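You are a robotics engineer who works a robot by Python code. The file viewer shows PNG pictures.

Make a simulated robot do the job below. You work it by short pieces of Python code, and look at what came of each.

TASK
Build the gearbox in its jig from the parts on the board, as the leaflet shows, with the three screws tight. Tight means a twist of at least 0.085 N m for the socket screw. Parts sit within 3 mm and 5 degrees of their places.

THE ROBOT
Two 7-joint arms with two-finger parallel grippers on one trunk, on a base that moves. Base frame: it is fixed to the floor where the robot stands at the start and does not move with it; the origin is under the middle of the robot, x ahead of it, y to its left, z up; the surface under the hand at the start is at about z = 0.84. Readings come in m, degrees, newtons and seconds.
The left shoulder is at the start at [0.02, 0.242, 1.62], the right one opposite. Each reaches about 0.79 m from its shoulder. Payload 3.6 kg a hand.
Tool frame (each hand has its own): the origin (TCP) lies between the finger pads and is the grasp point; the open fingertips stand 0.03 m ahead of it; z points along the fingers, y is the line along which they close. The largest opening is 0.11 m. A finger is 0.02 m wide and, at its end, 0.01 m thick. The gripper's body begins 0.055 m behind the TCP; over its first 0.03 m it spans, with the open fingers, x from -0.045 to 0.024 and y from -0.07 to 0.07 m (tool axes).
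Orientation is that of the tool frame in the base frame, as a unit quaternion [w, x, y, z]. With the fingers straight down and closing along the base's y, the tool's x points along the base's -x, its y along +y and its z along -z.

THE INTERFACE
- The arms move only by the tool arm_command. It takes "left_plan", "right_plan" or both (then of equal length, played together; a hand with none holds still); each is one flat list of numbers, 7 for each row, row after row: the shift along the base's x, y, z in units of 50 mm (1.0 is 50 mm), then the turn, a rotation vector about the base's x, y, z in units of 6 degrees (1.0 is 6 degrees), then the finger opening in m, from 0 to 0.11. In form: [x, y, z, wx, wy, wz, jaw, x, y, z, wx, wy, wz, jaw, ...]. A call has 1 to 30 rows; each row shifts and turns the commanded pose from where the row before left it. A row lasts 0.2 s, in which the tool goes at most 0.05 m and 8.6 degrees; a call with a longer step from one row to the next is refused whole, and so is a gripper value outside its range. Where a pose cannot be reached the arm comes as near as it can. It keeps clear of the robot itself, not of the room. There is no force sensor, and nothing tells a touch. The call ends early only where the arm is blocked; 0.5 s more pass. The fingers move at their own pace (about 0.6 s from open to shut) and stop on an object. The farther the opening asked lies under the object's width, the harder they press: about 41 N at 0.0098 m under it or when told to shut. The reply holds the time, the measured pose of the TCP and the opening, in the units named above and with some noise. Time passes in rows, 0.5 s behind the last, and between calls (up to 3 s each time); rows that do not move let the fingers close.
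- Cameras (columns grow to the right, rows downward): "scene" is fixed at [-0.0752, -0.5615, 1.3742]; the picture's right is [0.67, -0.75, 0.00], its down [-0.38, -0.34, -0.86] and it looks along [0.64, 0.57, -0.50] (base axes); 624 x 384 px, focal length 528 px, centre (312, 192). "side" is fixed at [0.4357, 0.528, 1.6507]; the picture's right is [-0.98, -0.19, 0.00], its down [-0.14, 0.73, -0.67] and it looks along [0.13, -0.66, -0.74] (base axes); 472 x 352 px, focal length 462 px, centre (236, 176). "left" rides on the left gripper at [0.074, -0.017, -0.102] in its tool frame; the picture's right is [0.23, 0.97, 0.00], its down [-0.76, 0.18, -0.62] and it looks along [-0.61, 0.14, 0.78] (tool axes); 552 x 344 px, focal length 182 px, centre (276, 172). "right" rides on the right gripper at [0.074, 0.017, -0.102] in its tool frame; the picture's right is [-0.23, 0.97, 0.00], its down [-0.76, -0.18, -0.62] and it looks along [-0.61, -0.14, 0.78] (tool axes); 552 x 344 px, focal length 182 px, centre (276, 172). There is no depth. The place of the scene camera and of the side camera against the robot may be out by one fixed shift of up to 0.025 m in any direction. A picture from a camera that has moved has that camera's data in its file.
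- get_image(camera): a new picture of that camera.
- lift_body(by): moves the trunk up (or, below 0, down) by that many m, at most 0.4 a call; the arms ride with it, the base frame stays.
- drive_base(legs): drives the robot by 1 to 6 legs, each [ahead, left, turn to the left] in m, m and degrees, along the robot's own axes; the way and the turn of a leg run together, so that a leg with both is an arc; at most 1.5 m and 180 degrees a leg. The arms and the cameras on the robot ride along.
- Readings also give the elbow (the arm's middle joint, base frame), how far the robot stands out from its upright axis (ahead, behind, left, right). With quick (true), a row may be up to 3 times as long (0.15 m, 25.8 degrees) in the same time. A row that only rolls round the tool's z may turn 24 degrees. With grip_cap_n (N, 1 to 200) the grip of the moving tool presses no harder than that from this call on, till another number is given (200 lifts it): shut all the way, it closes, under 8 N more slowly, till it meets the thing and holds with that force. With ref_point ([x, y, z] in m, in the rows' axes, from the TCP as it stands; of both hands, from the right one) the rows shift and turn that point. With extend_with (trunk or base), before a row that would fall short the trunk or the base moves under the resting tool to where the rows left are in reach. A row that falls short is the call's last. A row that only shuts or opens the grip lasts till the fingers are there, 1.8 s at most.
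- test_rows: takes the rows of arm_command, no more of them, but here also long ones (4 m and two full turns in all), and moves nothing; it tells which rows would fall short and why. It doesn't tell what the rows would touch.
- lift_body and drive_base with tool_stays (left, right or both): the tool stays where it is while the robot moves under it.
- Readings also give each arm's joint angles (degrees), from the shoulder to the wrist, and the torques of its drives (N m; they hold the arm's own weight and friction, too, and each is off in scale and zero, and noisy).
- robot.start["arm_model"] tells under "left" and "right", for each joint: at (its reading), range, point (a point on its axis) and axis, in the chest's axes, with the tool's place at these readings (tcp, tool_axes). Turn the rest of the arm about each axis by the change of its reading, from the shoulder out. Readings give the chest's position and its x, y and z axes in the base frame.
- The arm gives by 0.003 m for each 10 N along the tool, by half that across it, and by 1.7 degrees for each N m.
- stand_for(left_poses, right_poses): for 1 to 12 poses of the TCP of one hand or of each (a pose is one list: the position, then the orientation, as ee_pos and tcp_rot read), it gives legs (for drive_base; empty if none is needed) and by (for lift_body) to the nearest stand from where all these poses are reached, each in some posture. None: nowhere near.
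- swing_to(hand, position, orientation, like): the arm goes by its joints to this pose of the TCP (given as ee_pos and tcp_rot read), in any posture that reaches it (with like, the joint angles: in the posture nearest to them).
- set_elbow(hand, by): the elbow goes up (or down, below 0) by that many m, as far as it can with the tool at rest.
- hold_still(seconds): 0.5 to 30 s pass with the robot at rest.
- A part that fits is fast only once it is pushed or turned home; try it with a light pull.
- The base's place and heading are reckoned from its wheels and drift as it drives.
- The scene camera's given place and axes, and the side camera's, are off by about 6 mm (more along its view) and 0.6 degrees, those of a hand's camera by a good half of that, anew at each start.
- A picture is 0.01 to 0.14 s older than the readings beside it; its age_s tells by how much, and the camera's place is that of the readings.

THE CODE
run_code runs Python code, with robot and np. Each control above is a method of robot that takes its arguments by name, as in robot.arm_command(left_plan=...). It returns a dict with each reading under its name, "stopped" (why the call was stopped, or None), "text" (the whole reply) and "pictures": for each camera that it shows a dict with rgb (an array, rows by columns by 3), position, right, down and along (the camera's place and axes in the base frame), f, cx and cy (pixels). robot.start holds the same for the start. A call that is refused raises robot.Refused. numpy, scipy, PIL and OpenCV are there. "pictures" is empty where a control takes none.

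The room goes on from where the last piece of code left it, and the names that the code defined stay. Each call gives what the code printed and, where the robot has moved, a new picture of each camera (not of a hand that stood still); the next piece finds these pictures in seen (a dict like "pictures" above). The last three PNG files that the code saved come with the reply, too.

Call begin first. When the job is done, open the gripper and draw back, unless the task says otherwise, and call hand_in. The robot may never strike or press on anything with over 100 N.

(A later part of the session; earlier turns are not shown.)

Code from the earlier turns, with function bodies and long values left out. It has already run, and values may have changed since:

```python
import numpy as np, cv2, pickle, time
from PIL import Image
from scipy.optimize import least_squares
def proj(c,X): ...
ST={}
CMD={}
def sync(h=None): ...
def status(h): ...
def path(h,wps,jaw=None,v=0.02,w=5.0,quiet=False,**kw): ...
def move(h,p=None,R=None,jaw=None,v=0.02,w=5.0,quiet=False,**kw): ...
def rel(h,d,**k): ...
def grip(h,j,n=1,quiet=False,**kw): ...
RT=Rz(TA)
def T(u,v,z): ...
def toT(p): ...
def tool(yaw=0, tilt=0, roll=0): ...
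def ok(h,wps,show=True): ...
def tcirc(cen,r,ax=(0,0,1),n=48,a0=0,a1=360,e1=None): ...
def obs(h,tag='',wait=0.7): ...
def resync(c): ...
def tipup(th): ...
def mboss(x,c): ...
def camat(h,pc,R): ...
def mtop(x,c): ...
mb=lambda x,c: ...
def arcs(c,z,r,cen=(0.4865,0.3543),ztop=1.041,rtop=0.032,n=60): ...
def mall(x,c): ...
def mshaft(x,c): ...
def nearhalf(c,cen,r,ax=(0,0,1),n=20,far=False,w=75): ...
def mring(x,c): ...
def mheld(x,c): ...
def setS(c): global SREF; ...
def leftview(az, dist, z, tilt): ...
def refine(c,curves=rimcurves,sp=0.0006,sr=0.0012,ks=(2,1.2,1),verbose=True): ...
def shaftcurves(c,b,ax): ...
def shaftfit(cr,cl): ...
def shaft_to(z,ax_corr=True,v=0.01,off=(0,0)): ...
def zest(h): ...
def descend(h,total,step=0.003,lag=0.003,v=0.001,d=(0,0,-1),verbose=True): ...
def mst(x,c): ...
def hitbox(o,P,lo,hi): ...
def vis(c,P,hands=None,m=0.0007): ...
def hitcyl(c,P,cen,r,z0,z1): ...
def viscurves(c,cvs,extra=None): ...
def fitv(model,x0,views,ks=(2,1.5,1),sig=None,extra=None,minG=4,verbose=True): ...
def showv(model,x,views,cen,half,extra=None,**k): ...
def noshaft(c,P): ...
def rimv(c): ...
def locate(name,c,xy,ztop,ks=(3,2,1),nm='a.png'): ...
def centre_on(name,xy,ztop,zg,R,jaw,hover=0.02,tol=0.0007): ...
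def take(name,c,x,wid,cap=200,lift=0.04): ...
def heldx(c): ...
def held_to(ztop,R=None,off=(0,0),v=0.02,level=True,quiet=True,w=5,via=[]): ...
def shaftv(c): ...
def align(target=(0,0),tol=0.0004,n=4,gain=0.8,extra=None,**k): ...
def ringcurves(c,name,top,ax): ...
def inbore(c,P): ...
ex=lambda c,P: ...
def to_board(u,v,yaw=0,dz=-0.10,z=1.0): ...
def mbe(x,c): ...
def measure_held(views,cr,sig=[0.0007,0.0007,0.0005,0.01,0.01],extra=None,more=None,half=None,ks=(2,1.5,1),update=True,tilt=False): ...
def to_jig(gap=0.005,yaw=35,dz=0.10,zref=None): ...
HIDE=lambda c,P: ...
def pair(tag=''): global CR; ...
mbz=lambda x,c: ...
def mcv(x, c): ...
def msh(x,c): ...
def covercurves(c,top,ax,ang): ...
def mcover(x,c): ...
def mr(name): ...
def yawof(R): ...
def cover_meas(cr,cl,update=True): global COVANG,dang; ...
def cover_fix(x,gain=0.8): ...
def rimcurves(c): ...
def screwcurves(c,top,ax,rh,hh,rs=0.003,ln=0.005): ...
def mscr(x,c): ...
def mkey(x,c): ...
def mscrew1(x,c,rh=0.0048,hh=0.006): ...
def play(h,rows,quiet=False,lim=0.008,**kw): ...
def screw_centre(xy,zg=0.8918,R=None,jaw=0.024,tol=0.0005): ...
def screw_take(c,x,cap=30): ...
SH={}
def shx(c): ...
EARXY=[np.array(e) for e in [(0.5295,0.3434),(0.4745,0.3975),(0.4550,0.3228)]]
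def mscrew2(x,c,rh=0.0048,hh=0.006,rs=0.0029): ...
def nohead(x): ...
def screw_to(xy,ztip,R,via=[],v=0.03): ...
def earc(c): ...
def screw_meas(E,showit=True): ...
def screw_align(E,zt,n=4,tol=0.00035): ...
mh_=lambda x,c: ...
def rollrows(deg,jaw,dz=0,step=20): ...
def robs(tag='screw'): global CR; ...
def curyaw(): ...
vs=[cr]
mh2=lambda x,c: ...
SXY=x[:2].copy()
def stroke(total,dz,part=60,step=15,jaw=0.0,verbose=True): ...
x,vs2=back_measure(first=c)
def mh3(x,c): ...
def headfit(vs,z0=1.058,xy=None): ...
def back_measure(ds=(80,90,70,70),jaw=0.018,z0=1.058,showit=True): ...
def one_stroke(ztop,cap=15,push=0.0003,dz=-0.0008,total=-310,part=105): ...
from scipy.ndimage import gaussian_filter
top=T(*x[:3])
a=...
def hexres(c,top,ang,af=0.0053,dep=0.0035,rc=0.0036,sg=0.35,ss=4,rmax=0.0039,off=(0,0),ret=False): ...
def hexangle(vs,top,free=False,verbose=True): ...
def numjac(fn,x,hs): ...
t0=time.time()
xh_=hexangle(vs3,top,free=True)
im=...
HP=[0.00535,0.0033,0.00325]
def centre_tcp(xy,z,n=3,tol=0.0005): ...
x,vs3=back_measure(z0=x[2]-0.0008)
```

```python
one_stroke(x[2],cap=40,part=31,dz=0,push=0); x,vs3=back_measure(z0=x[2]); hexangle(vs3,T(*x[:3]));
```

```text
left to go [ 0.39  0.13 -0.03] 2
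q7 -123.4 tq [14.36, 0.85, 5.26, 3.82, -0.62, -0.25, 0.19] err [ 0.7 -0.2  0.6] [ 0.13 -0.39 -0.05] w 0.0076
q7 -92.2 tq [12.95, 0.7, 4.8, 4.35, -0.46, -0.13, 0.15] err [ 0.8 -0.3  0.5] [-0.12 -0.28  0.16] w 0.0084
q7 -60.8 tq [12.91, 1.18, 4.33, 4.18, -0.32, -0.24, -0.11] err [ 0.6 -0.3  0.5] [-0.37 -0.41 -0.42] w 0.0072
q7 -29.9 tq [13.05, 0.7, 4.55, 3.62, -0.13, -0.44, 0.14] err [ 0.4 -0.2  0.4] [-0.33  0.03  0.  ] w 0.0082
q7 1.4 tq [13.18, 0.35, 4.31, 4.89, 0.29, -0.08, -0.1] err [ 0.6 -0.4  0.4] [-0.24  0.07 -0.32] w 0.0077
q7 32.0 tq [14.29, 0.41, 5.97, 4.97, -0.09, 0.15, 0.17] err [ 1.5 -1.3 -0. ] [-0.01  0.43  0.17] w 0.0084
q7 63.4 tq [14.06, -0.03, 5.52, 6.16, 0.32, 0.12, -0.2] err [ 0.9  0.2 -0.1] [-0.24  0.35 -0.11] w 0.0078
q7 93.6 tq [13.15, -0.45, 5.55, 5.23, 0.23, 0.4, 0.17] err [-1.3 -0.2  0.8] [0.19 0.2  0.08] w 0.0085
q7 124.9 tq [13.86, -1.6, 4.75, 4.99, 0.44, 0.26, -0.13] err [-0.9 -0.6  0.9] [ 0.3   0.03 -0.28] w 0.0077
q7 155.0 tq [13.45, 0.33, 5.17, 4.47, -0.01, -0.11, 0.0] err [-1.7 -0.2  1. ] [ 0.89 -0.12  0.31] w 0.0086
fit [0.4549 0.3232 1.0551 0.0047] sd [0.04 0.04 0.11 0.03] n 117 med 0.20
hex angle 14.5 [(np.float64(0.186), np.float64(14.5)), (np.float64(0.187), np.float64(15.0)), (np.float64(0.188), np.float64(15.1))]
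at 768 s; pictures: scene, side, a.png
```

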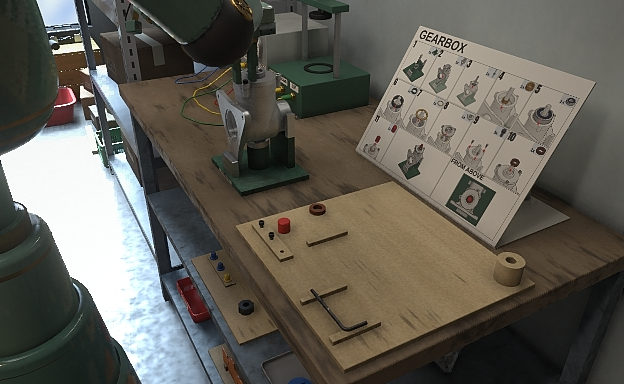

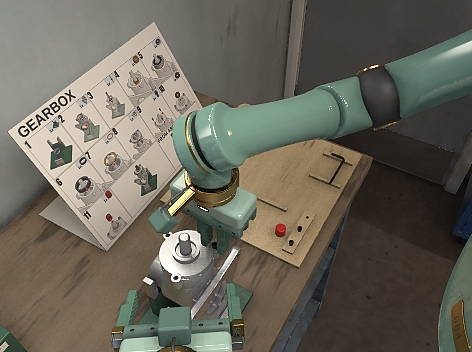

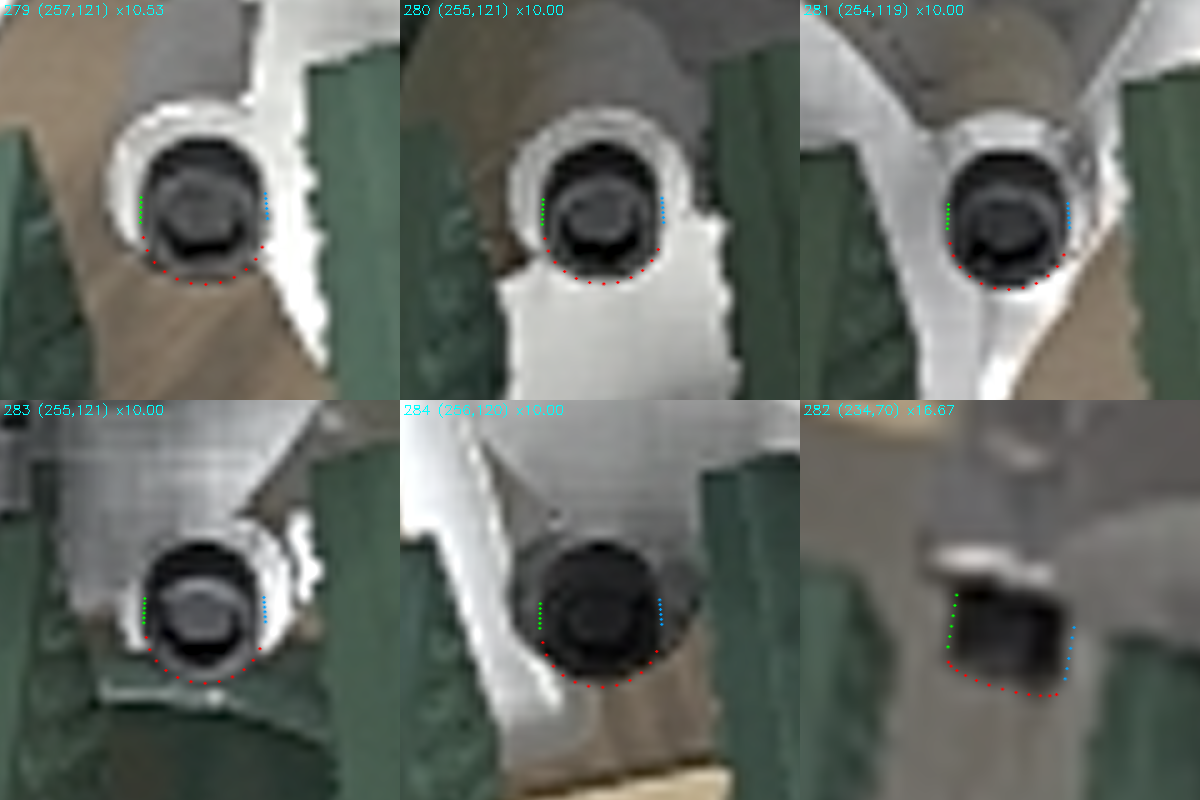

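```python
SCREWS={2:dict(top=x[:3].copy())}
def fetch(xy):
    c=robs(); CMD['right']=(c['tcp'][0].copy(),c['tcp'][1].copy())
    rel('right',[0,0,0.015],v=0.005,quiet=True); move('right',np.r_[CMD['right'][0][:2],1.145],v=0.02,quiet=True)
    q7=ST['right_joint angles'][6]; d=(35-curyaw())%360
    if q7-d<-165 or abs(q7-d-80)>abs(q7-(d-360)-80): d-=360
    if abs(d)>2: play('right',rollrows(d,0.024),quiet=True)
    wp=[(T(0.45,0.2,1.14),tool(30,0)),(T(0.42,0.11,1.03),tool(10,0)),(T(xy[0],xy[1],0.93),tool(0,0))]
    assert ok('right',wp); path('right',wp,jaw=0.024,v=0.03,w=6)
    c=obs('right','screw'); resync(c)
    c,x=screw_centre(xy)
    c,x=screw_take(c,x)
    showv(mscrew1,x,[c],T(*x[:3]),0.025,size=600); resync(c)
    return c,x
c,x=fetch((0.3985,0.0992))
```

```text
right t 776.7 p [ 0.4069 -0.0423  0.9276] err mm [-1.6  0.1 -2.4] deg [-0.21  0.15 -0.02] w 0.0243 q [34.4, 56.5, -77.3, 98.9, 72.1, -72.6, 89.2]
loc right n 143 med 0.27 d [ 0.5  0.3 -0.2] [-0.04 -0.   -0.06] tcpT [0.3977 0.0982 0.9297] vs cmd(T) mm [-0.8 -1.  -0.3] deg [-0.28  0.02 -0.06]
loc right n 111 med 0.23 d [-0.5 -0.3  0.8] [ 0.04 -0.07  0.07] tcpT [0.4    0.0993 0.8939] vs cmd(T) mm [1.5 0.1 1.1] deg [ 0.15 -0.06 -0.06]
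fit [0.3985 0.0993 0.869  0.     0.    ] sd [0.1  0.05 0.1  0.1  0.1 ] n 33 med 0.11
to go mm [-1.5 -0.  -2.1]
loc right n 111 med 0.24 d [ 0.8 -0.1  0.6] [-0.   -0.08  0.02] tcpT [0.3993 0.0986 0.8917] vs cmd(T) mm [ 2.  -0.6  0.6] deg [ 0.16 -0.1  -0.04]
fit [0.3984 0.0992 0.869  0.     0.    ] sd [0.1  0.05 0.1  0.1  0.1 ] n 33 med 0.12
to go mm [-0.9  0.6  0.1]
loc right n 104 med 0.27 d [1.  0.6 0.3] [ 0.   -0.08  0.  ] tcpT [0.3982 0.0995 0.8919] vs cmd(T) mm [ 1.6 -0.1  0.7] deg [ 0.17 -0.11 -0.04]
fit [ 0.3983  0.0992  0.869  -0.     -0.    ] sd [0.1  0.05 0.1  0.1  0.1 ] n 33 med 0.14
to go mm [ 0.1 -0.3 -0.1]
right t 783.6 p [ 0.4072 -0.0427  0.8914] err mm [ 0.4 -1.4  0.2] deg [ 0.11 -0.02 -0.02] w 0.0087 q [32.0, 52.2, -77.5, 91.0, 69.0, -67.1, 85.1]
right t 785.9 p [ 0.4081 -0.0422  0.9303] err mm [ 1.3 -0.9  1.1] deg [ 0.11 -0.02 -0.02] w 0.0087 q [34.0, 56.7, -76.6, 99.3, 72.1, -72.5, 88.9]
loc right n 144 med 0.28 d [0.6 0.2 0.2] [-0.02 -0.01  0.  ] tcpT [0.3983 0.0994 0.9309] vs cmd(T) mm [ 1.7 -0.2  1.7] deg [ 0.09  0.03 -0.08]
fit [0.3978 0.0996 0.908  0.0024 0.0013] sd [0.1  0.07 0.1  0.1  0.1 ] n 22 med 0.10
in hand [ 0.5   0.16 22.92] was [-0.08 -0.4  22.92]
at 787 s; pictures: scene, right, side, a.png
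```

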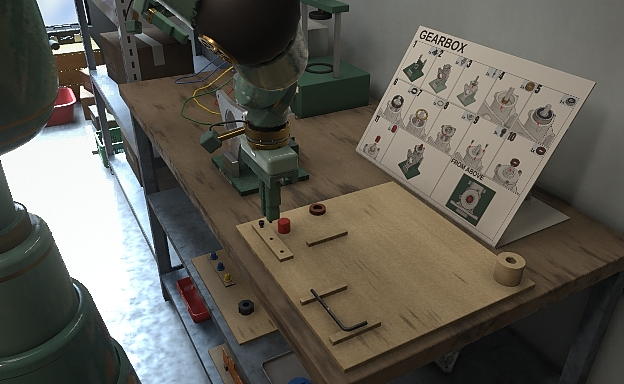

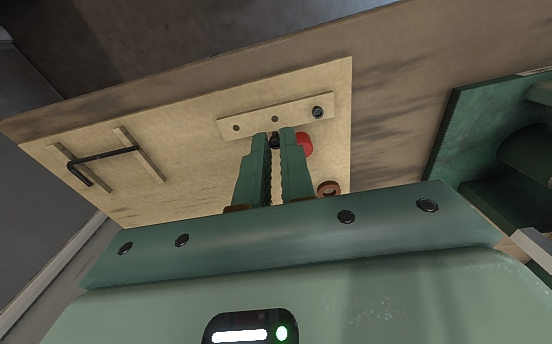

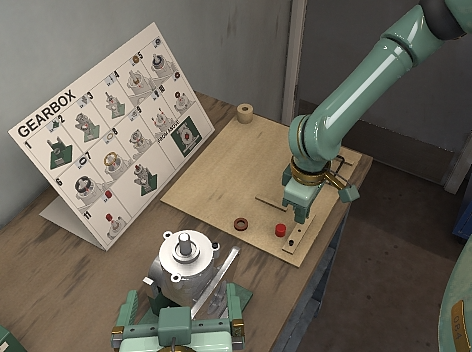

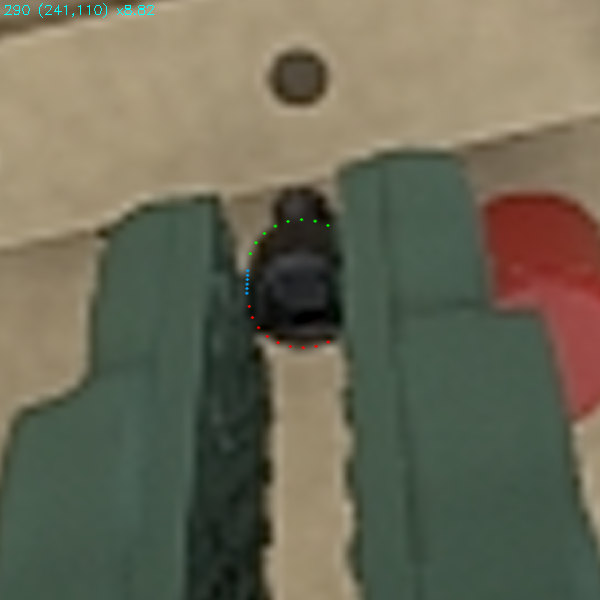

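```python
SH['rel']=(np.array([0.0004,0.00015,0.0229]),np.array([0,0,-1.]))
E=EARXY[0]
screw_to(E,1.057,tool(35,0),via=[(T(0.43,0.11,1.05),tool(10,0)),(T(0.50,0.22,1.14),tool(35,0)),(T(E[0],E[1],1.14),tool(35,0))])
status('right')
tip,cr,cl=screw_align(E,1.051,n=5)
```

```text
right t 790.6 p [0.6148 0.1439 1.0952] err mm [-0.4  1.3 -2.7] deg [-0.02  0.11 -0.04] w 0.0087 q [65.9, 19.4, -74.1, 67.4, 99.2, -105.7, 63.9]
loc right n 225 med 0.10 d [-0.3 -0.5 -0. ] [ 0.01  0.05 -0.02] tcpT [0.53   0.344  1.0958] vs cmd(T) mm [ 0.1  0.5 -2.1] deg [ 0.01  0.07 -0.08]
fit [ 0.5293  0.3442  1.0738  0.0026 -0.0027] sd [0.1  0.07 0.14 3.72 3.7 ] n 52 med 0.17
tip off mm [-0.21  0.87] z 1.0558 | by hand [0.04 1.13] z 1.0551
loc right n 230 med 0.10 d [-0.4 -0.8 -0.1] [-0.02  0.05 -0.03] tcpT [0.5301 0.3431 1.0921] vs cmd(T) mm [ 0.1  0.4 -1.8] deg [ 0.02  0.08 -0.09]
fit [ 0.5294  0.3433  1.0703  0.0021 -0.0032] sd [0.11 0.07 0.16 3.86 3.74] n 52 med 0.22
tip off mm [-0.14 -0.  ] z 1.0523 | by hand [0.11 0.3 ] z 1.0514
loc right n 226 med 0.10 d [-0.2 -0.7  0.2] [ 0.01  0.09 -0.  ] tcpT [0.5299 0.3424 1.0905] vs cmd(T) mm [-0.1 -0.2 -2.7] deg [ 0.01  0.05 -0.08]
fit [ 0.53    0.3429  1.0676  0.0011 -0.0027] sd [0.14 0.07 0.22 3.91 3.82] n 51 med 0.26
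tip off mm [ 0.48 -0.46] z 1.0496 | by hand [ 0.08 -0.39] z 1.0499
loc right n 231 med 0.09 d [ 0.  -0.4  0.3] [-0.02  0.03 -0.02] tcpT [0.5294 0.3434 1.0924] vs cmd(T) mm [-0.3  0.4 -1.9] deg [ 0.02  0.07 -0.1 ]
fit [ 0.5288  0.3436  1.0706  0.0014 -0.0018] sd [0.11 0.07 0.16 3.79 3.68] n 52 med 0.21
tip off mm [-0.75  0.19] z 1.0526 | by hand [-0.57  0.52] z 1.0517
loc right n 230 med 0.09 d [-0.3  0.2  0.1] [0.04 0.04 0.01] tcpT [0.5298 0.3427 1.0913] vs cmd(T) mm [-0.5  0.1 -2. ] deg [ 0.04  0.05 -0.07]
fit [ 0.5292  0.3432  1.0694  0.0018 -0.0033] sd [0.12 0.07 0.19 3.76 3.7 ] n 53 med 0.25
tip off mm [-0.31 -0.19] z 1.0514 | by hand [-0.07  0.08] z 1.0506
at 796 s; pictures: scene, right, side, a.png
```

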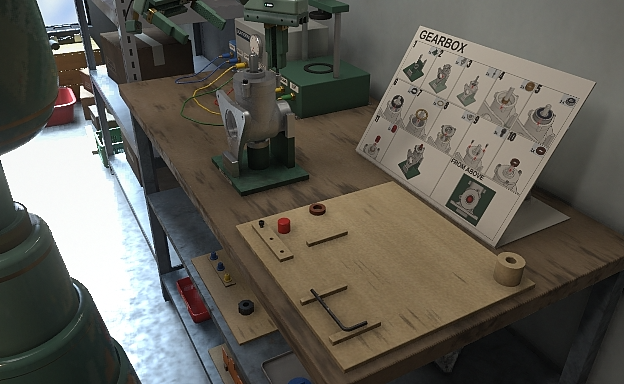

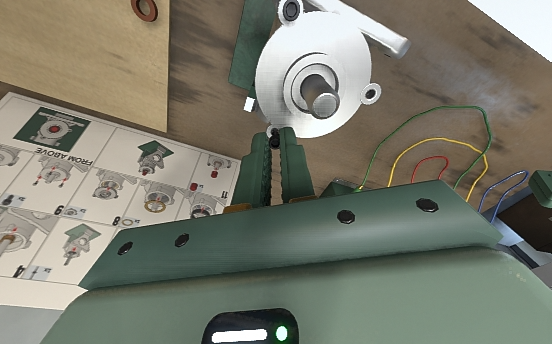

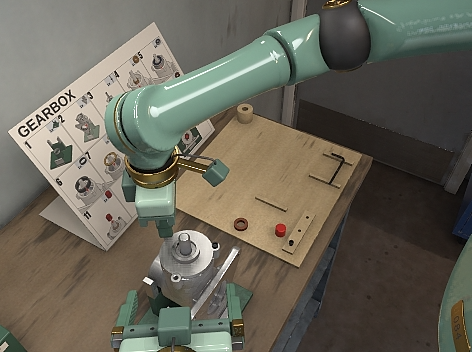

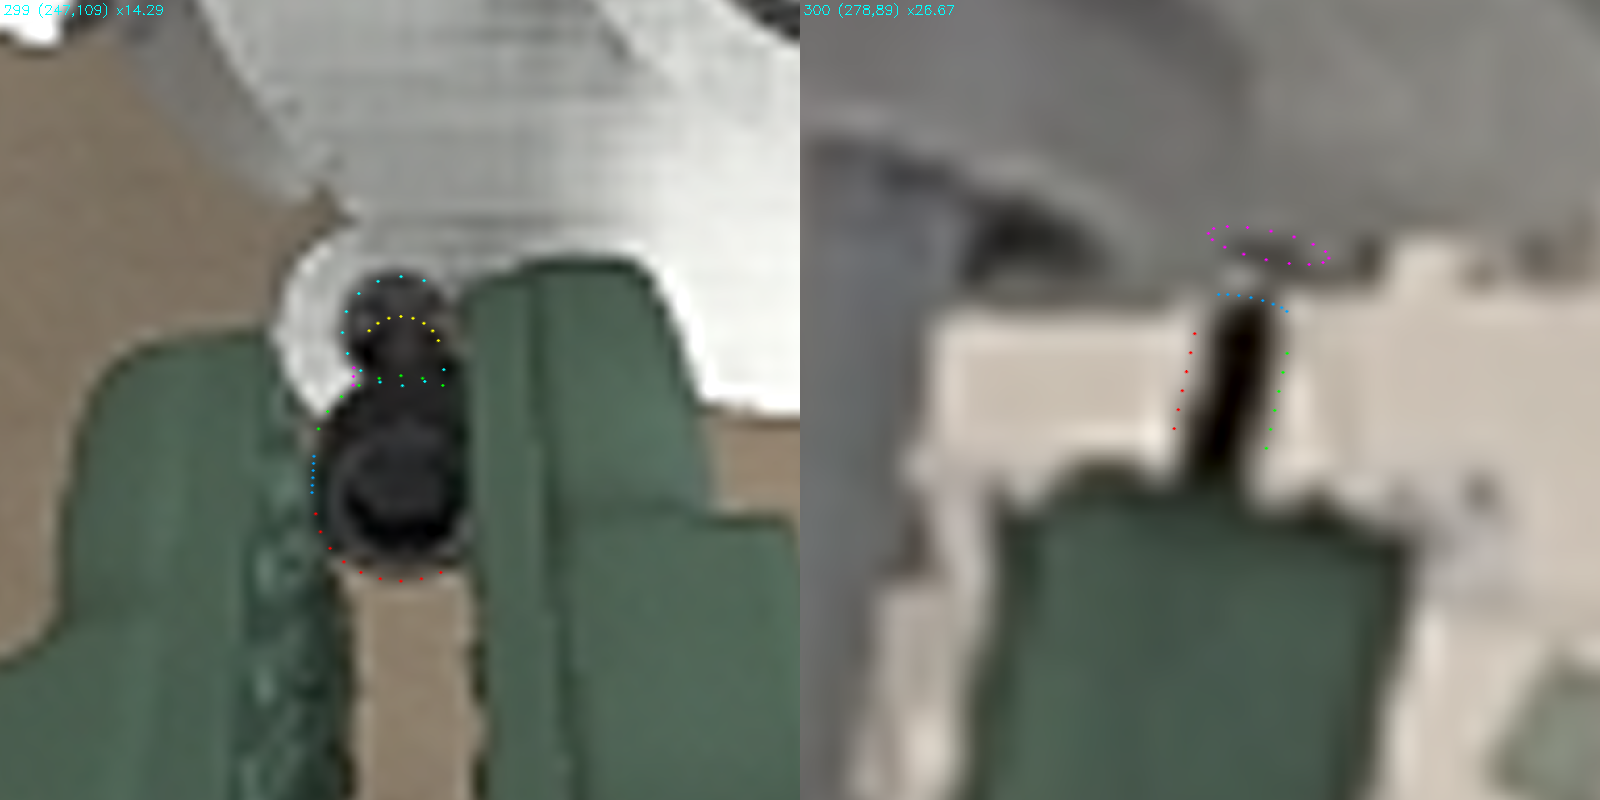

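```python
rel('right',T(0.0003,0.0001,0),v=0.001,quiet=True)
hit=descend('right',0.0096,step=0.0024,lag=0.002,v=0.0012)
tip,cr,cl=screw_meas(E)
```

```text
z 1.0897 err [-0.6  0.  -1.2] [16.28, 0.1, 6.21, 2.99, -0.1, 0.03, 0.06] 0.0087
z 1.0861 err [ 0.6 -0.1 -2.4] [16.23, 0.44, 5.95, 3.03, -0.1, 0.02, 0.0] 0.0087
z 1.0838 err [-0.2  1.  -2.3] [16.46, -0.13, 5.86, 2.63, -0.06, 0.07, -0.01] 0.0087
z 1.0821 err [-0.9  0.  -1.6] [15.88, -0.34, 5.89, 2.25, -0.22, 0.06, -0.03] 0.0087
loc right n 236 med 0.10 d [-0.3  0.3 -0.2] [0.09 0.02 0.01] tcpT [0.5298 0.3431 1.0817] vs cmd(T) mm [-0.8  0.4 -2. ] deg [ 0.01  0.15 -0.08]
fit [ 0.5282  0.3431  1.0589  0.0045 -0.0008] sd [0.13 0.07 0.22 3.78 3.84] n 43 med 0.29
tip off mm [-1.35 -0.26] z 1.0409 | by hand [-0.47  0.23] z 1.0411
at 800 s; pictures: scene, right, side, a.png
```

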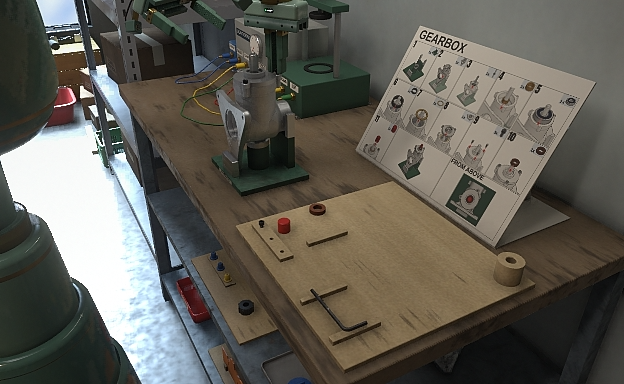

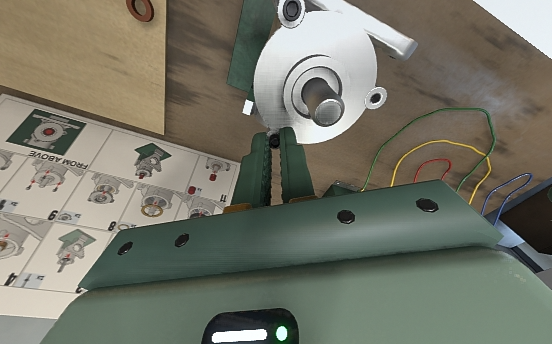

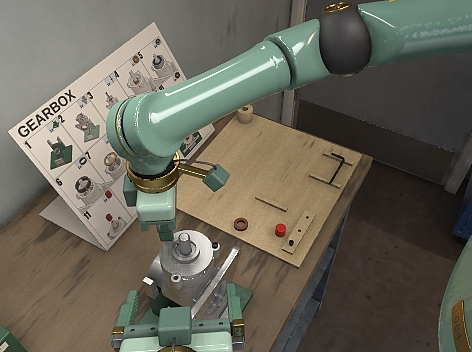

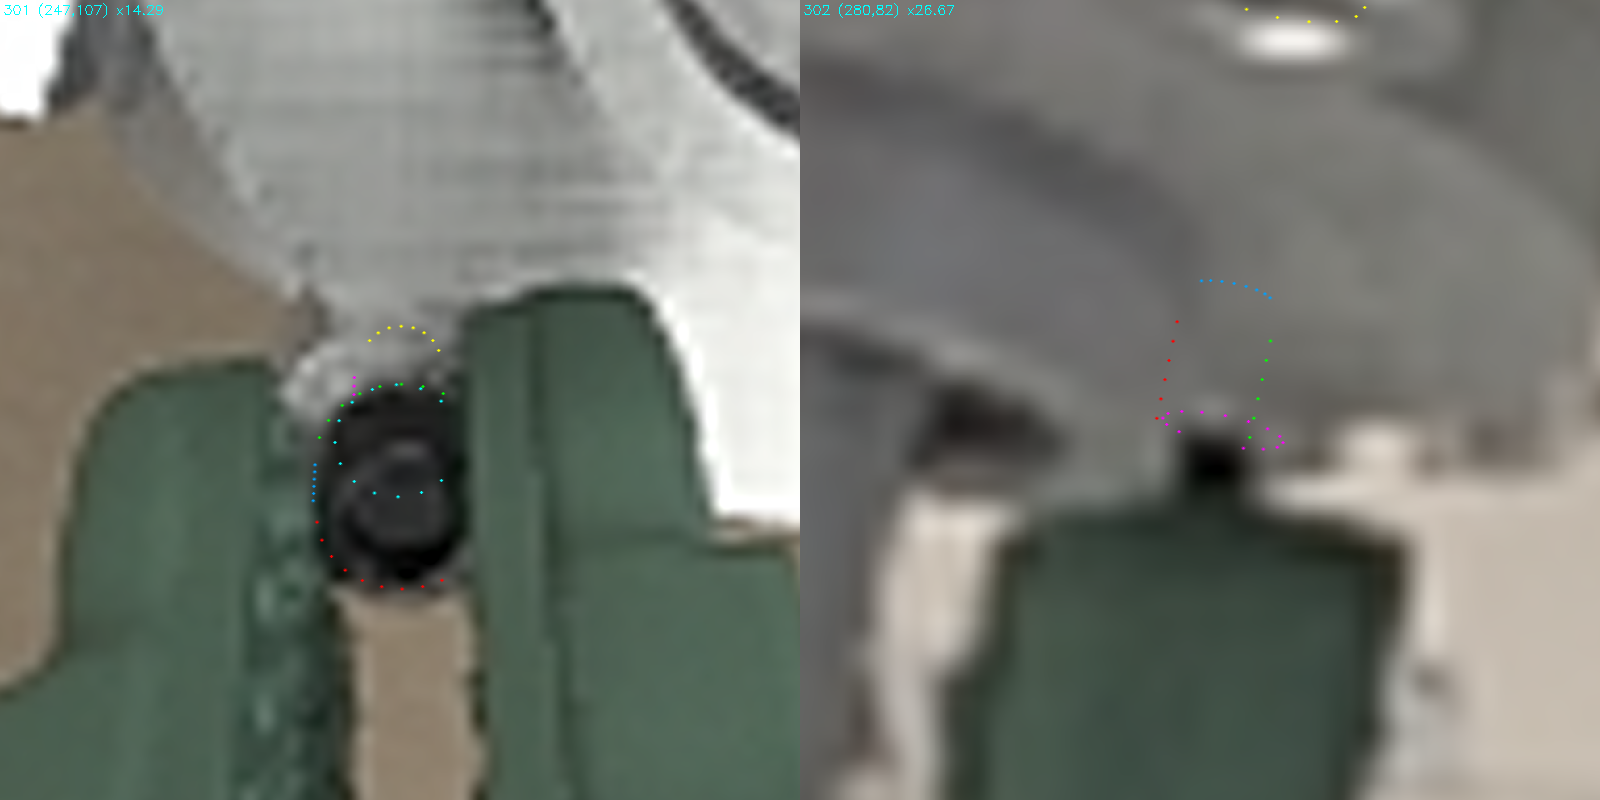

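```python
def start_screw(E):
    global SXY
    grip('right',0.018,2,quiet=True); SXY=np.array(E)
    tot=ST['right_joint angles'][6]+155; d1=(125-curyaw())%360
    ds=(d1,(tot-d1)/2,(tot-d1)/2); print(ds)
    r=robot.test_rows(right_plan=[float(v) for row in rollrows(tot,0.018) for v in row]); assert 'every row' in r['text'],r['text']
    x,vs=back_measure(ds=ds,z0=1.059); SXY=x[:2].copy(); return x,vs
def backds():
    tot=ST['right_joint angles'][6]+155; d1=(125-curyaw())%360
    return (d1/2,d1/2,(tot-d1)/2,(tot-d1)/2)
x,vs=start_screw(E); print(ST['right_joint angles'])
assert x[2]<1.0605
one_stroke(x[2],push=0.001,dz=-0.001); x,vs=back_measure(ds=backds(),z0=x[2]-0.0008); SXY=x[:2].copy()
one_stroke(x[2]); x,vs=back_measure(ds=backds(),z0=x[2]-0.0008)
```

```text
(np.float64(89.99999999999999), np.float64(63.50000000000001), np.float64(63.50000000000001))
fit [0.5291 0.3435 1.0592 0.0046] sd [0.04 0.03 0.1  0.03] n 96 med 0.10
[60.5, 17.4, -65.9, 65.8, 93.4, -109.4, -154.4]
  left to go [-0.09  0.39 -0.42] 1
q7 -50.6 tq [14.3, -0.04, 4.27, 2.99, 0.35, 0.02, 0.05] err [ 1.2 -0.8 -0.2] [-0.1   0.05 -0.21] w 0.0083
q7 52.1 tq [16.73, -0.46, 5.49, 2.18, -0.15, 0.04, -0.03] err [ 0.  -0.5  0.9] [-0.09 -0.14  0.11] w 0.0083
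q7 155.0 tq [15.51, 0.96, 5.64, 2.33, -0.17, -0.18, 0.0] err [0.2 0.  0.9] [-0.18  0.14  0.08] w 0.0083
fit [0.5291 0.3436 1.0583 0.0047] sd [0.03 0.03 0.09 0.02] n 120 med 0.10
  left to go [ 0.5  -0.42  0.43] 2
q7 -51.3 tq [17.21, -1.38, 6.28, 3.45, 0.16, 0.22, -0.03] err [ 2.  -1.1 -0.3] [ 0.15  0.05 -0.  ] w 0.0083
q7 52.2 tq [18.72, 0.55, 6.66, 2.85, -0.65, -0.1, -0.04] err [ 0.2 -0.3 -0.1] [-0.16  0.2  -0.15] w 0.0083
q7 155.0 tq [17.82, 2.13, 6.08, 2.2, -0.55, -0.43, -0.02] err [ 0.7 -0.1  0.4] [ 0.06  0.25 -0.07] w 0.0083
fit [0.5292 0.3441 1.0574 0.0047] sd [0.03 0.03 0.1  0.03] n 118 med 0.14
at 842 s; pictures: scene, right, side, a.png
```

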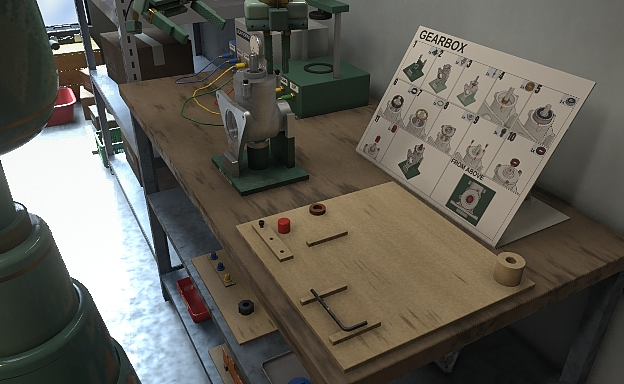

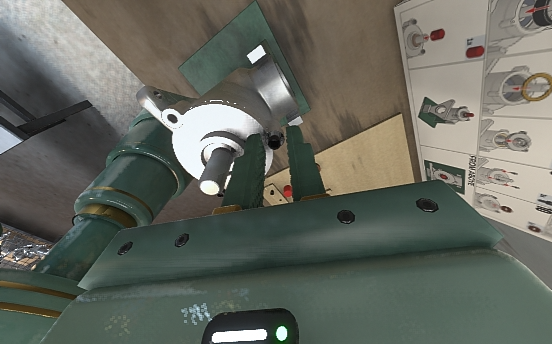

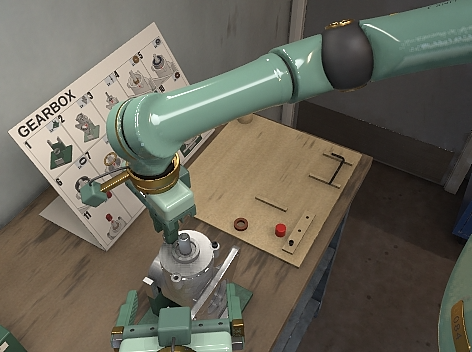

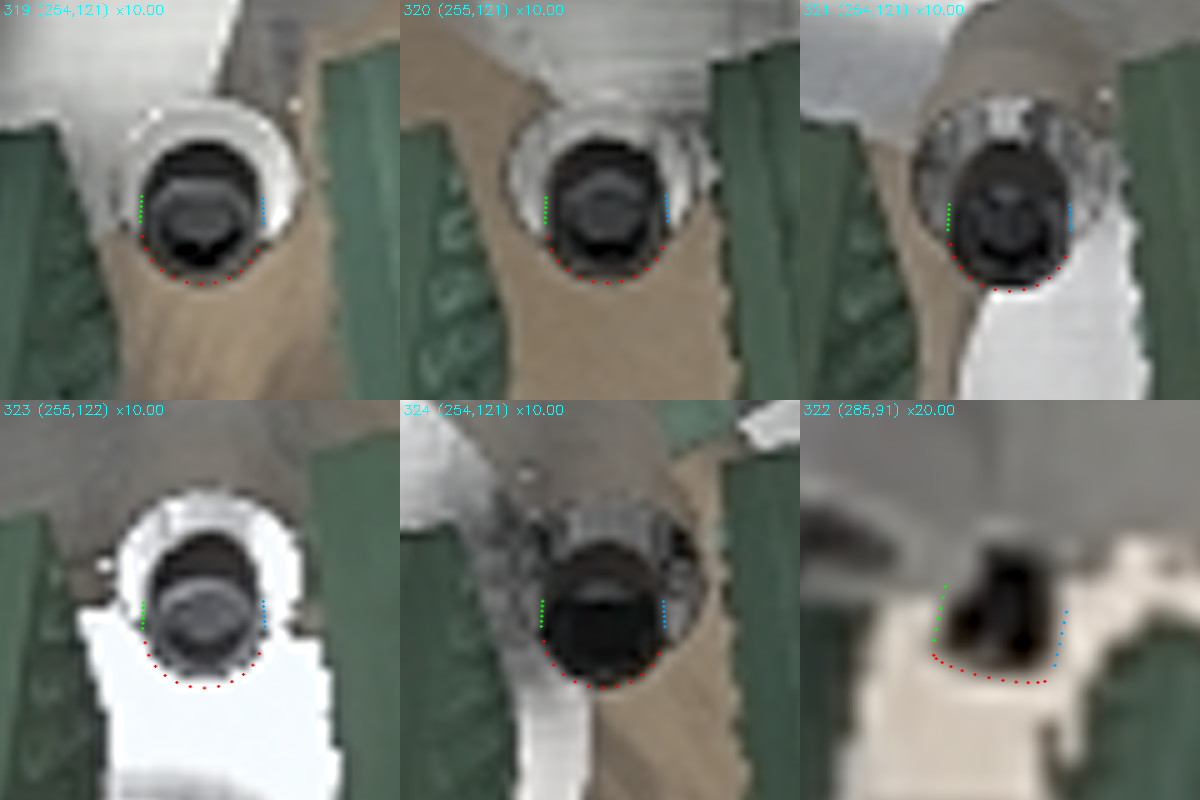

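```python
for k in range(3):
    SXY=x[:2].copy(); one_stroke(x[2],part=105 if k<2 else 52); x,vs=back_measure(ds=backds(),z0=x[2]-0.0008)
hexangle(vs,T(*x[:3]));
```

```text
left to go [ 0.68  0.21 -0.2 ] 2
q7 -51.3 tq [16.49, 0.17, 5.29, 2.77, -0.16, -0.09, -0.01] err [ 1.7 -0.6  0. ] [0.15 0.05 0.04] w 0.0088
q7 52.1 tq [17.86, 0.34, 6.24, 2.4, -0.28, 0.06, 0.0] err [ 2.2 -0.  -1.4] [-0.05  0.22  0.15] w 0.0087
q7 155.1 tq [16.47, 0.83, 5.77, 2.51, -0.15, 0.17, -0.01] err [ 2.2 -0.4 -1.5] [0.06 0.25 0.07] w 0.0086
fit [0.5292 0.344  1.0566 0.0047] sd [0.03 0.03 0.09 0.02] n 120 med 0.11
  left to go [-0.17 -0.11 -0.19] 0
q7 -51.4 tq [16.29, -0.46, 5.5, 3.78, 0.2, 0.15, -0.02] err [-1.  -0.7 -0.1] [0.15 0.05 0.2 ] w 0.0088
q7 52.1 tq [16.88, 0.03, 6.18, 2.72, -0.2, 0.03, -0.04] err [ 0.7 -1.6 -0.4] [ 0.16 -0.2   0.05] w 0.0086
q7 155.0 tq [16.64, 0.01, 6.04, 2.7, -0.28, 0.2, -0.09] err [ 0.8 -1.4 -0.4] [ 0.09 -0.07 -0.19] w 0.0085
fit [0.5292 0.3442 1.0557 0.0047] sd [0.03 0.03 0.1  0.03] n 120 med 0.14
  left to go [0.32 0.18 0.24] 0
q7 -102.0 tq [17.48, 0.28, 6.4, 3.83, -0.31, 0.12, -0.05] err [-0.1 -1.2 -0.1] [-0.   -0.23  0.01] w 0.0087
q7 -50.9 tq [18.48, -0.51, 6.56, 2.94, -0.23, -0.05, -0.01] err [ 0.1 -1.1 -0.1] [0.1  0.21 0.03] w 0.0086
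q7 0.9 tq [16.65, 0.17, 5.61, 2.74, -0.17, 0.13, 0.02] err [ 0.1 -1.  -0.1] [-0.14  0.18 -0.01] w 0.0086
q7 52.3 tq [16.44, -0.43, 5.7, 2.62, -0.17, -0.01, 0.04] err [ 0.1 -1.1 -0.1] [0.09 0.14 0.18] w 0.0086
q7 104.5 tq [15.8, -0.86, 5.64, 3.14, 0.22, 0.3, -0.03] err [ 0.2 -1.   0.5] [-0.45  0.11  0.06] w 0.008
q7 155.6 tq [16.61, 0.33, 5.48, 1.91, -0.12, 0.21, 0.09] err [ 0.  -1.   0.7] [-0.18  0.15  0.41] w 0.0087
fit [0.5293 0.3441 1.0552 0.0047] sd [0.03 0.03 0.1  0.03] n 120 med 0.14
hex angle 59.7 [(np.float64(0.229), np.float64(59.7)), (np.float64(0.229), np.float64(59.8)), (np.float64(0.229), np.float64(59.7))]
at 894 s; pictures: scene, side, a.png
```

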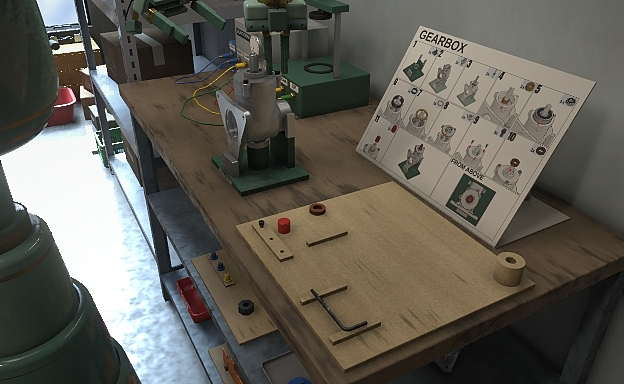

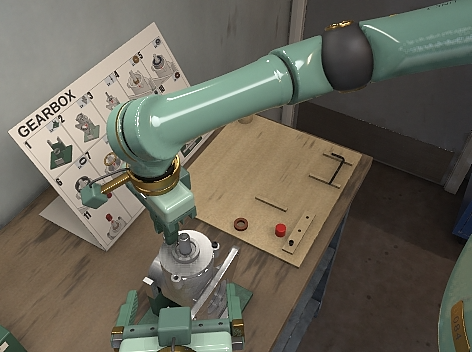

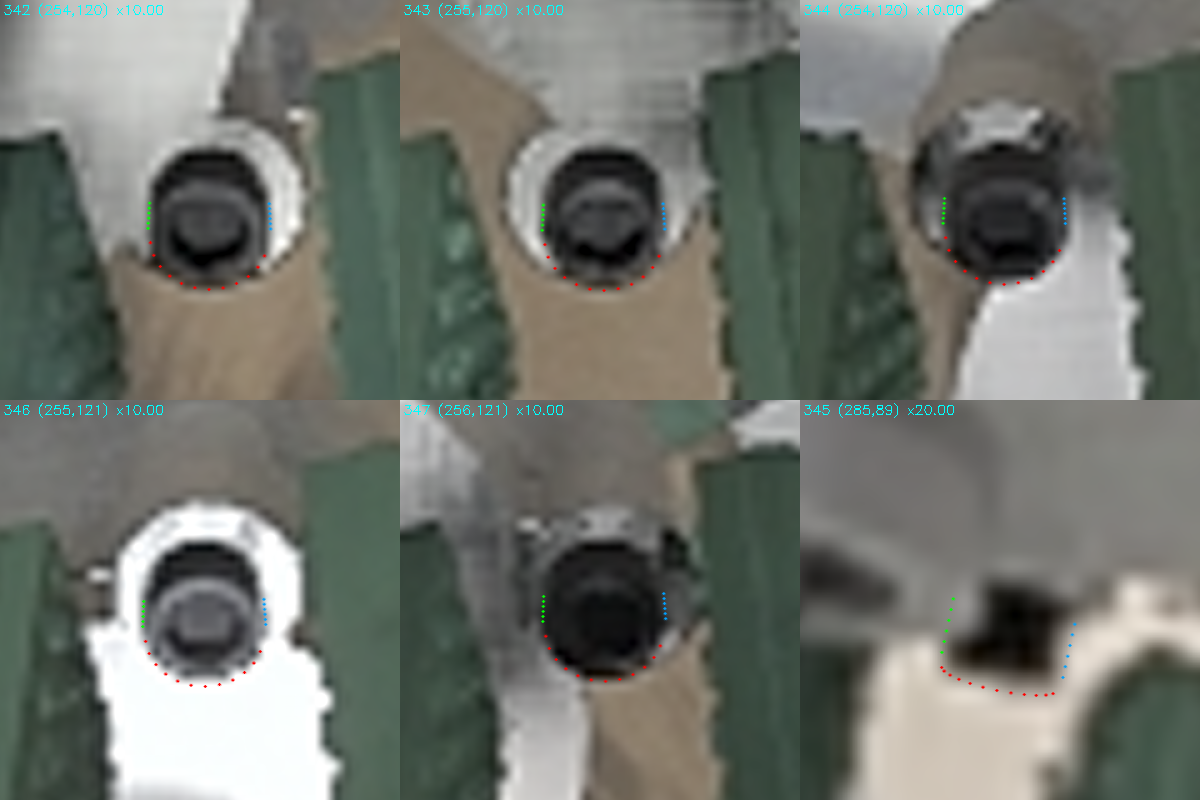

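```python
SCREWS[0]=dict(top=x[:3].copy())
mear=lambda x,c:[tcirc(T(x[0],x[1],x[2]),x[3],n=24),tcirc(T(x[0],x[1],x[2]),x[4],n=20,a0=10,a1=200)]
xe=fitv(mear,[0.4740,0.3973,1.0485,0.0034,0.0073],vs[:2]+vs[-1:],sig=[0.001,0.001,0.001,0.0003,0.0003],extra=noshaft)
showv(mear,xe,vs[:2]+vs[-1:],T(*xe[:3]),0.015,extra=noshaft,size=500,name='b.png')
x2_=headfit(vs[:2],1.0552,xy=(0.455,0.323))
sync('left'); p,R=leftview(-55,0.17,1.13,62); assert ok('left',[(p,R)]); move('left',p,R,v=0.02)
c,x=fetch((0.3982,0.1392))
```

```text
fit [0.4743 0.3973 1.0484 0.0035 0.0074] sd [0.03 0.03 0.06 0.02 0.03] n 132 med 0.16
fit [0.4554 0.3229 1.0553 0.0047] sd [0.04 0.05 0.15 0.03] n 42 med 0.08
left t 894.5 p [0.5335 0.3327 1.1317] err mm [-0.   0.8  1.7] deg [ 0.05 -0.01  0.18] w 0.1097 q [38.2, 39.8, -58.0, 100.4, 102.1, -43.3, -34.7]
right t 902.8 p [ 0.4229 -0.0069  0.9285] err mm [ 1.1 -2.2 -1.5] deg [-0.3   0.29  0.09] w 0.0234 q [49.2, 51.6, -95.3, 97.6, 73.9, -68.7, 96.4]
loc right n 119 med 0.21 d [ 0.3 -0.2  0.2] [ 0.05 -0.04  0.08] tcpT [0.4    0.137  0.9307] vs cmd(T) mm [ 1.8 -2.2  0.7] deg [-0.19  0.17  0.12]
loc right n 86 med 0.21 d [-0.2 -0.5  0.1] [-0.01 -0.01 -0.02] tcpT [0.3989 0.1402 0.8923] vs cmd(T) mm [ 0.7  1.  -0.5] deg [ 0.19 -0.04  0.1 ]
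fit [ 0.3982  0.1391  0.869   0.     -0.    ] sd [0.1  0.06 0.1  0.1  0.1 ] n 35 med 0.20
to go mm [-0.8 -1.1 -0.5]
loc right n 81 med 0.19 d [ 1.2 -0.1  0.9] [-0.02 -0.05  0.02] tcpT [0.3973 0.1397 0.8924] vs cmd(T) mm [-0.3  1.4  0.1] deg [ 0.19 -0.07  0.1 ]
fit [ 0.3982  0.1391  0.869  -0.     -0.    ] sd [0.11 0.06 0.1  0.1  0.1 ] n 33 med 0.16
to go mm [ 0.9 -0.6 -0.6]
loc right n 82 med 0.16 d [0.4 0.4 0.8] [-0.01 -0.02  0.07] tcpT [0.398  0.1384 0.8921] vs cmd(T) mm [-0.3  0.5  0.2] deg [ 0.21 -0.05  0.11]
fit [0.3982 0.1391 0.869  0.     0.    ] sd [0.1  0.06 0.1  0.1  0.1 ] n 33 med 0.14
to go mm [ 0.2  0.7 -0.3]
loc right n 79 med 0.18 d [0.3 0.4 0.7] [-0.   -0.03  0.07] tcpT [0.398  0.1384 0.8921] vs cmd(T) mm [-0.4 -0.   0.5] deg [ 0.22 -0.05  0.1 ]
fit [0.3982 0.139  0.869  0.     0.    ] sd [0.1  0.05 0.1  0.1  0.1 ] n 33 med 0.12
to go mm [ 0.2  0.7 -0.3]
right t 910.8 p [ 0.4224 -0.0036  0.892 ] err mm [0.6 1.9 0.4] deg [ 0.23 -0.04  0.09] w 0.009 q [45.5, 47.5, -95.1, 89.7, 70.9, -63.0, 92.7]
right t 913.1 p [ 0.4219 -0.005   0.9297] err mm [0.1 0.5 0.1] deg [ 0.09 -0.13  0.09] w 0.009 q [48.4, 51.7, -94.3, 98.0, 73.5, -68.8, 96.4]
loc right n 117 med 0.20 d [ 0.4 -0.   0.7] [-0.   -0.02  0.01] tcpT [0.3987 0.1393 0.9306] vs cmd(T) mm [0.3 0.9 0.9] deg [0.15 0.01 0.09]
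fit [0.3983 0.1394 0.9074 0.0011 0.0012] sd [0.1  0.07 0.1  0.1  0.1 ] n 22 med 0.08
in hand [ 0.4   0.06 23.11] was [-0.16  0.59 23.11]
at 914 s; pictures: scene, right, left, side, b.png, a.png
```

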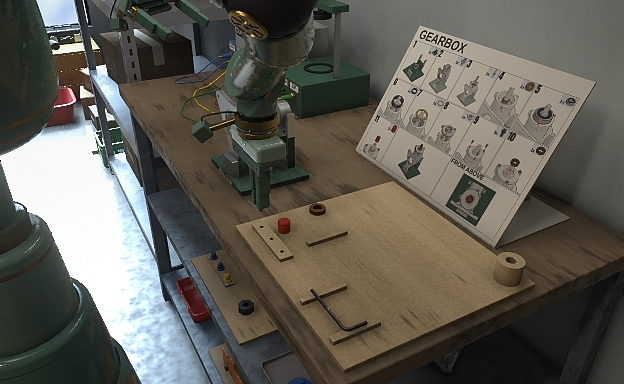

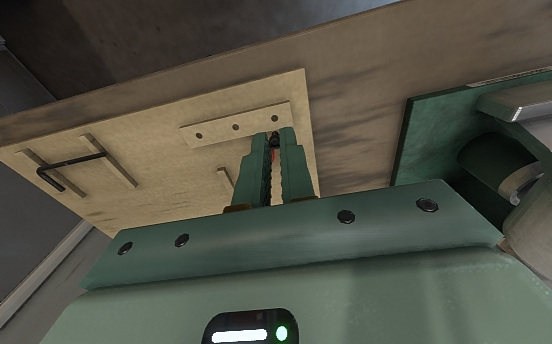

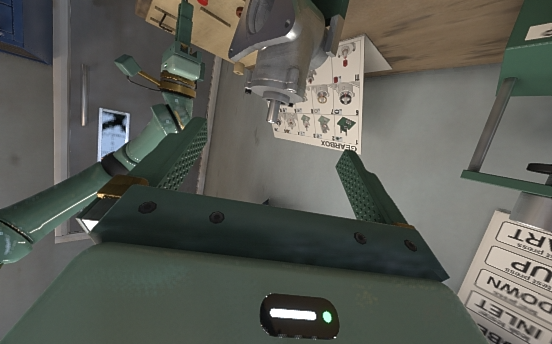

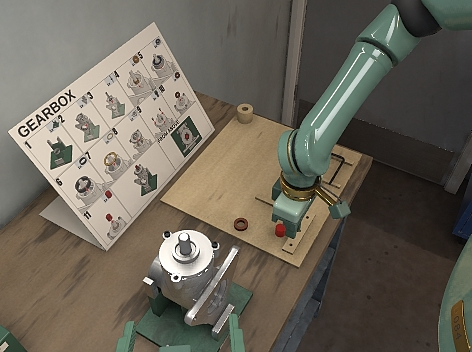

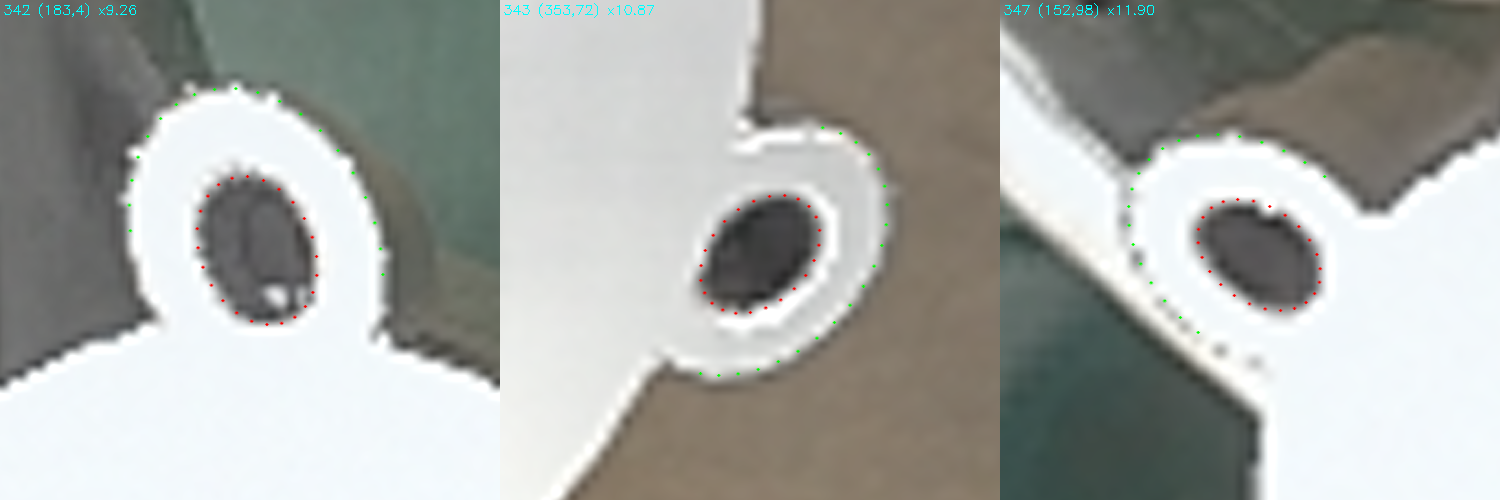

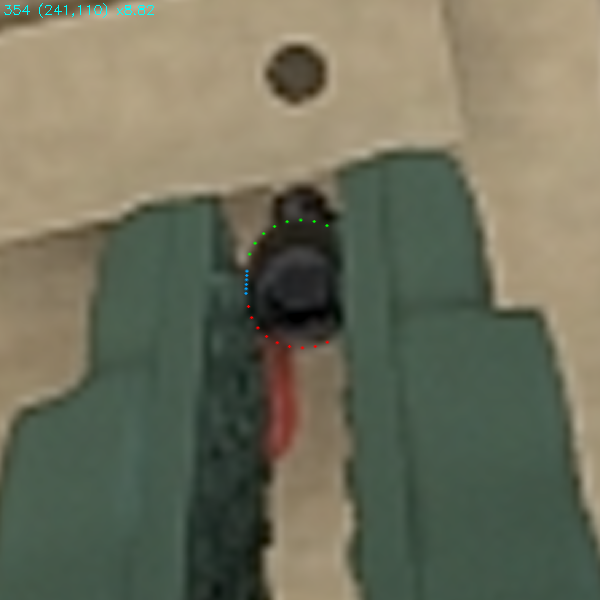

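```python
SH['rel']=(np.array([0.0003,0.0001,0.0230]),np.array([0,0,-1.]))
EARXY=[np.array(e) for e in [(0.5293,0.3441),(0.4742,0.3973),(0.4554,0.3229)]]
E=EARXY[1]
screw_to(E,1.057,tool(35,0),via=[(T(0.41,0.14,1.06),tool(10,0)),(T(0.44,0.24,1.155),tool(35,0)),(T(0.455,0.37,1.155),tool(35,0)),(T(E[0],E[1],1.14),tool(35,0))])
status('right')
tip,cr,cl=screw_align(E,1.051,n=5)
```

```text
right t 918.1 p [0.5821 0.2137 1.0949] err mm [ 0.7  1.5 -3.1] deg [-0.2  -0.26 -0.4 ] w 0.009 q [73.2, 14.2, -89.7, 72.0, 104.1, -97.2, 74.0]
loc right n 194 med 0.11 d [ 0.2 -0.3  0.4] [0.02 0.09 0.  ] tcpT [0.4748 0.3987 1.0958] vs cmd(T) mm [ 0.3  1.3 -2.2] deg [-0.03 -0.29 -0.4 ]
fit [ 0.4739  0.399   1.0735 -0.004  -0.0004] sd [0.09 0.06 0.11 3.77 3.63] n 49 med 0.07
tip off mm [-0.19  1.68] z 1.0555 | by hand [0.11 2.  ] z 1.0550
loc right n 212 med 0.12 d [ 0.4 -0.2  0.3] [ 0.01  0.05 -0.01] tcpT [0.4739 0.3957 1.0923] vs cmd(T) mm [-0.6 -0.3 -1.9] deg [-0.03 -0.29 -0.4 ]
fit [ 0.4731  0.3959  1.07   -0.004  -0.0002] sd [0.1  0.06 0.11 3.89 3.75] n 47 med 0.13
tip off mm [-1.01 -1.36] z 1.0520 | by hand [-0.67 -1.06] z 1.0515
loc right n 219 med 0.11 d [-0.6 -0.3 -0.4] [ 0.05  0.04 -0.  ] tcpT [0.4749 0.3968 1.0919] vs cmd(T) mm [-0.3 -0.1 -1.6] deg [-0.02 -0.27 -0.4 ]
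fit [ 0.474   0.3971  1.0696 -0.0037 -0.0006] sd [0.11 0.06 0.12 3.86 3.67] n 48 med 0.20
tip off mm [-0.15 -0.24] z 1.0516 | by hand [0.24 0.08] z 1.0509
at 922 s; pictures: scene, right, side, a.png
```

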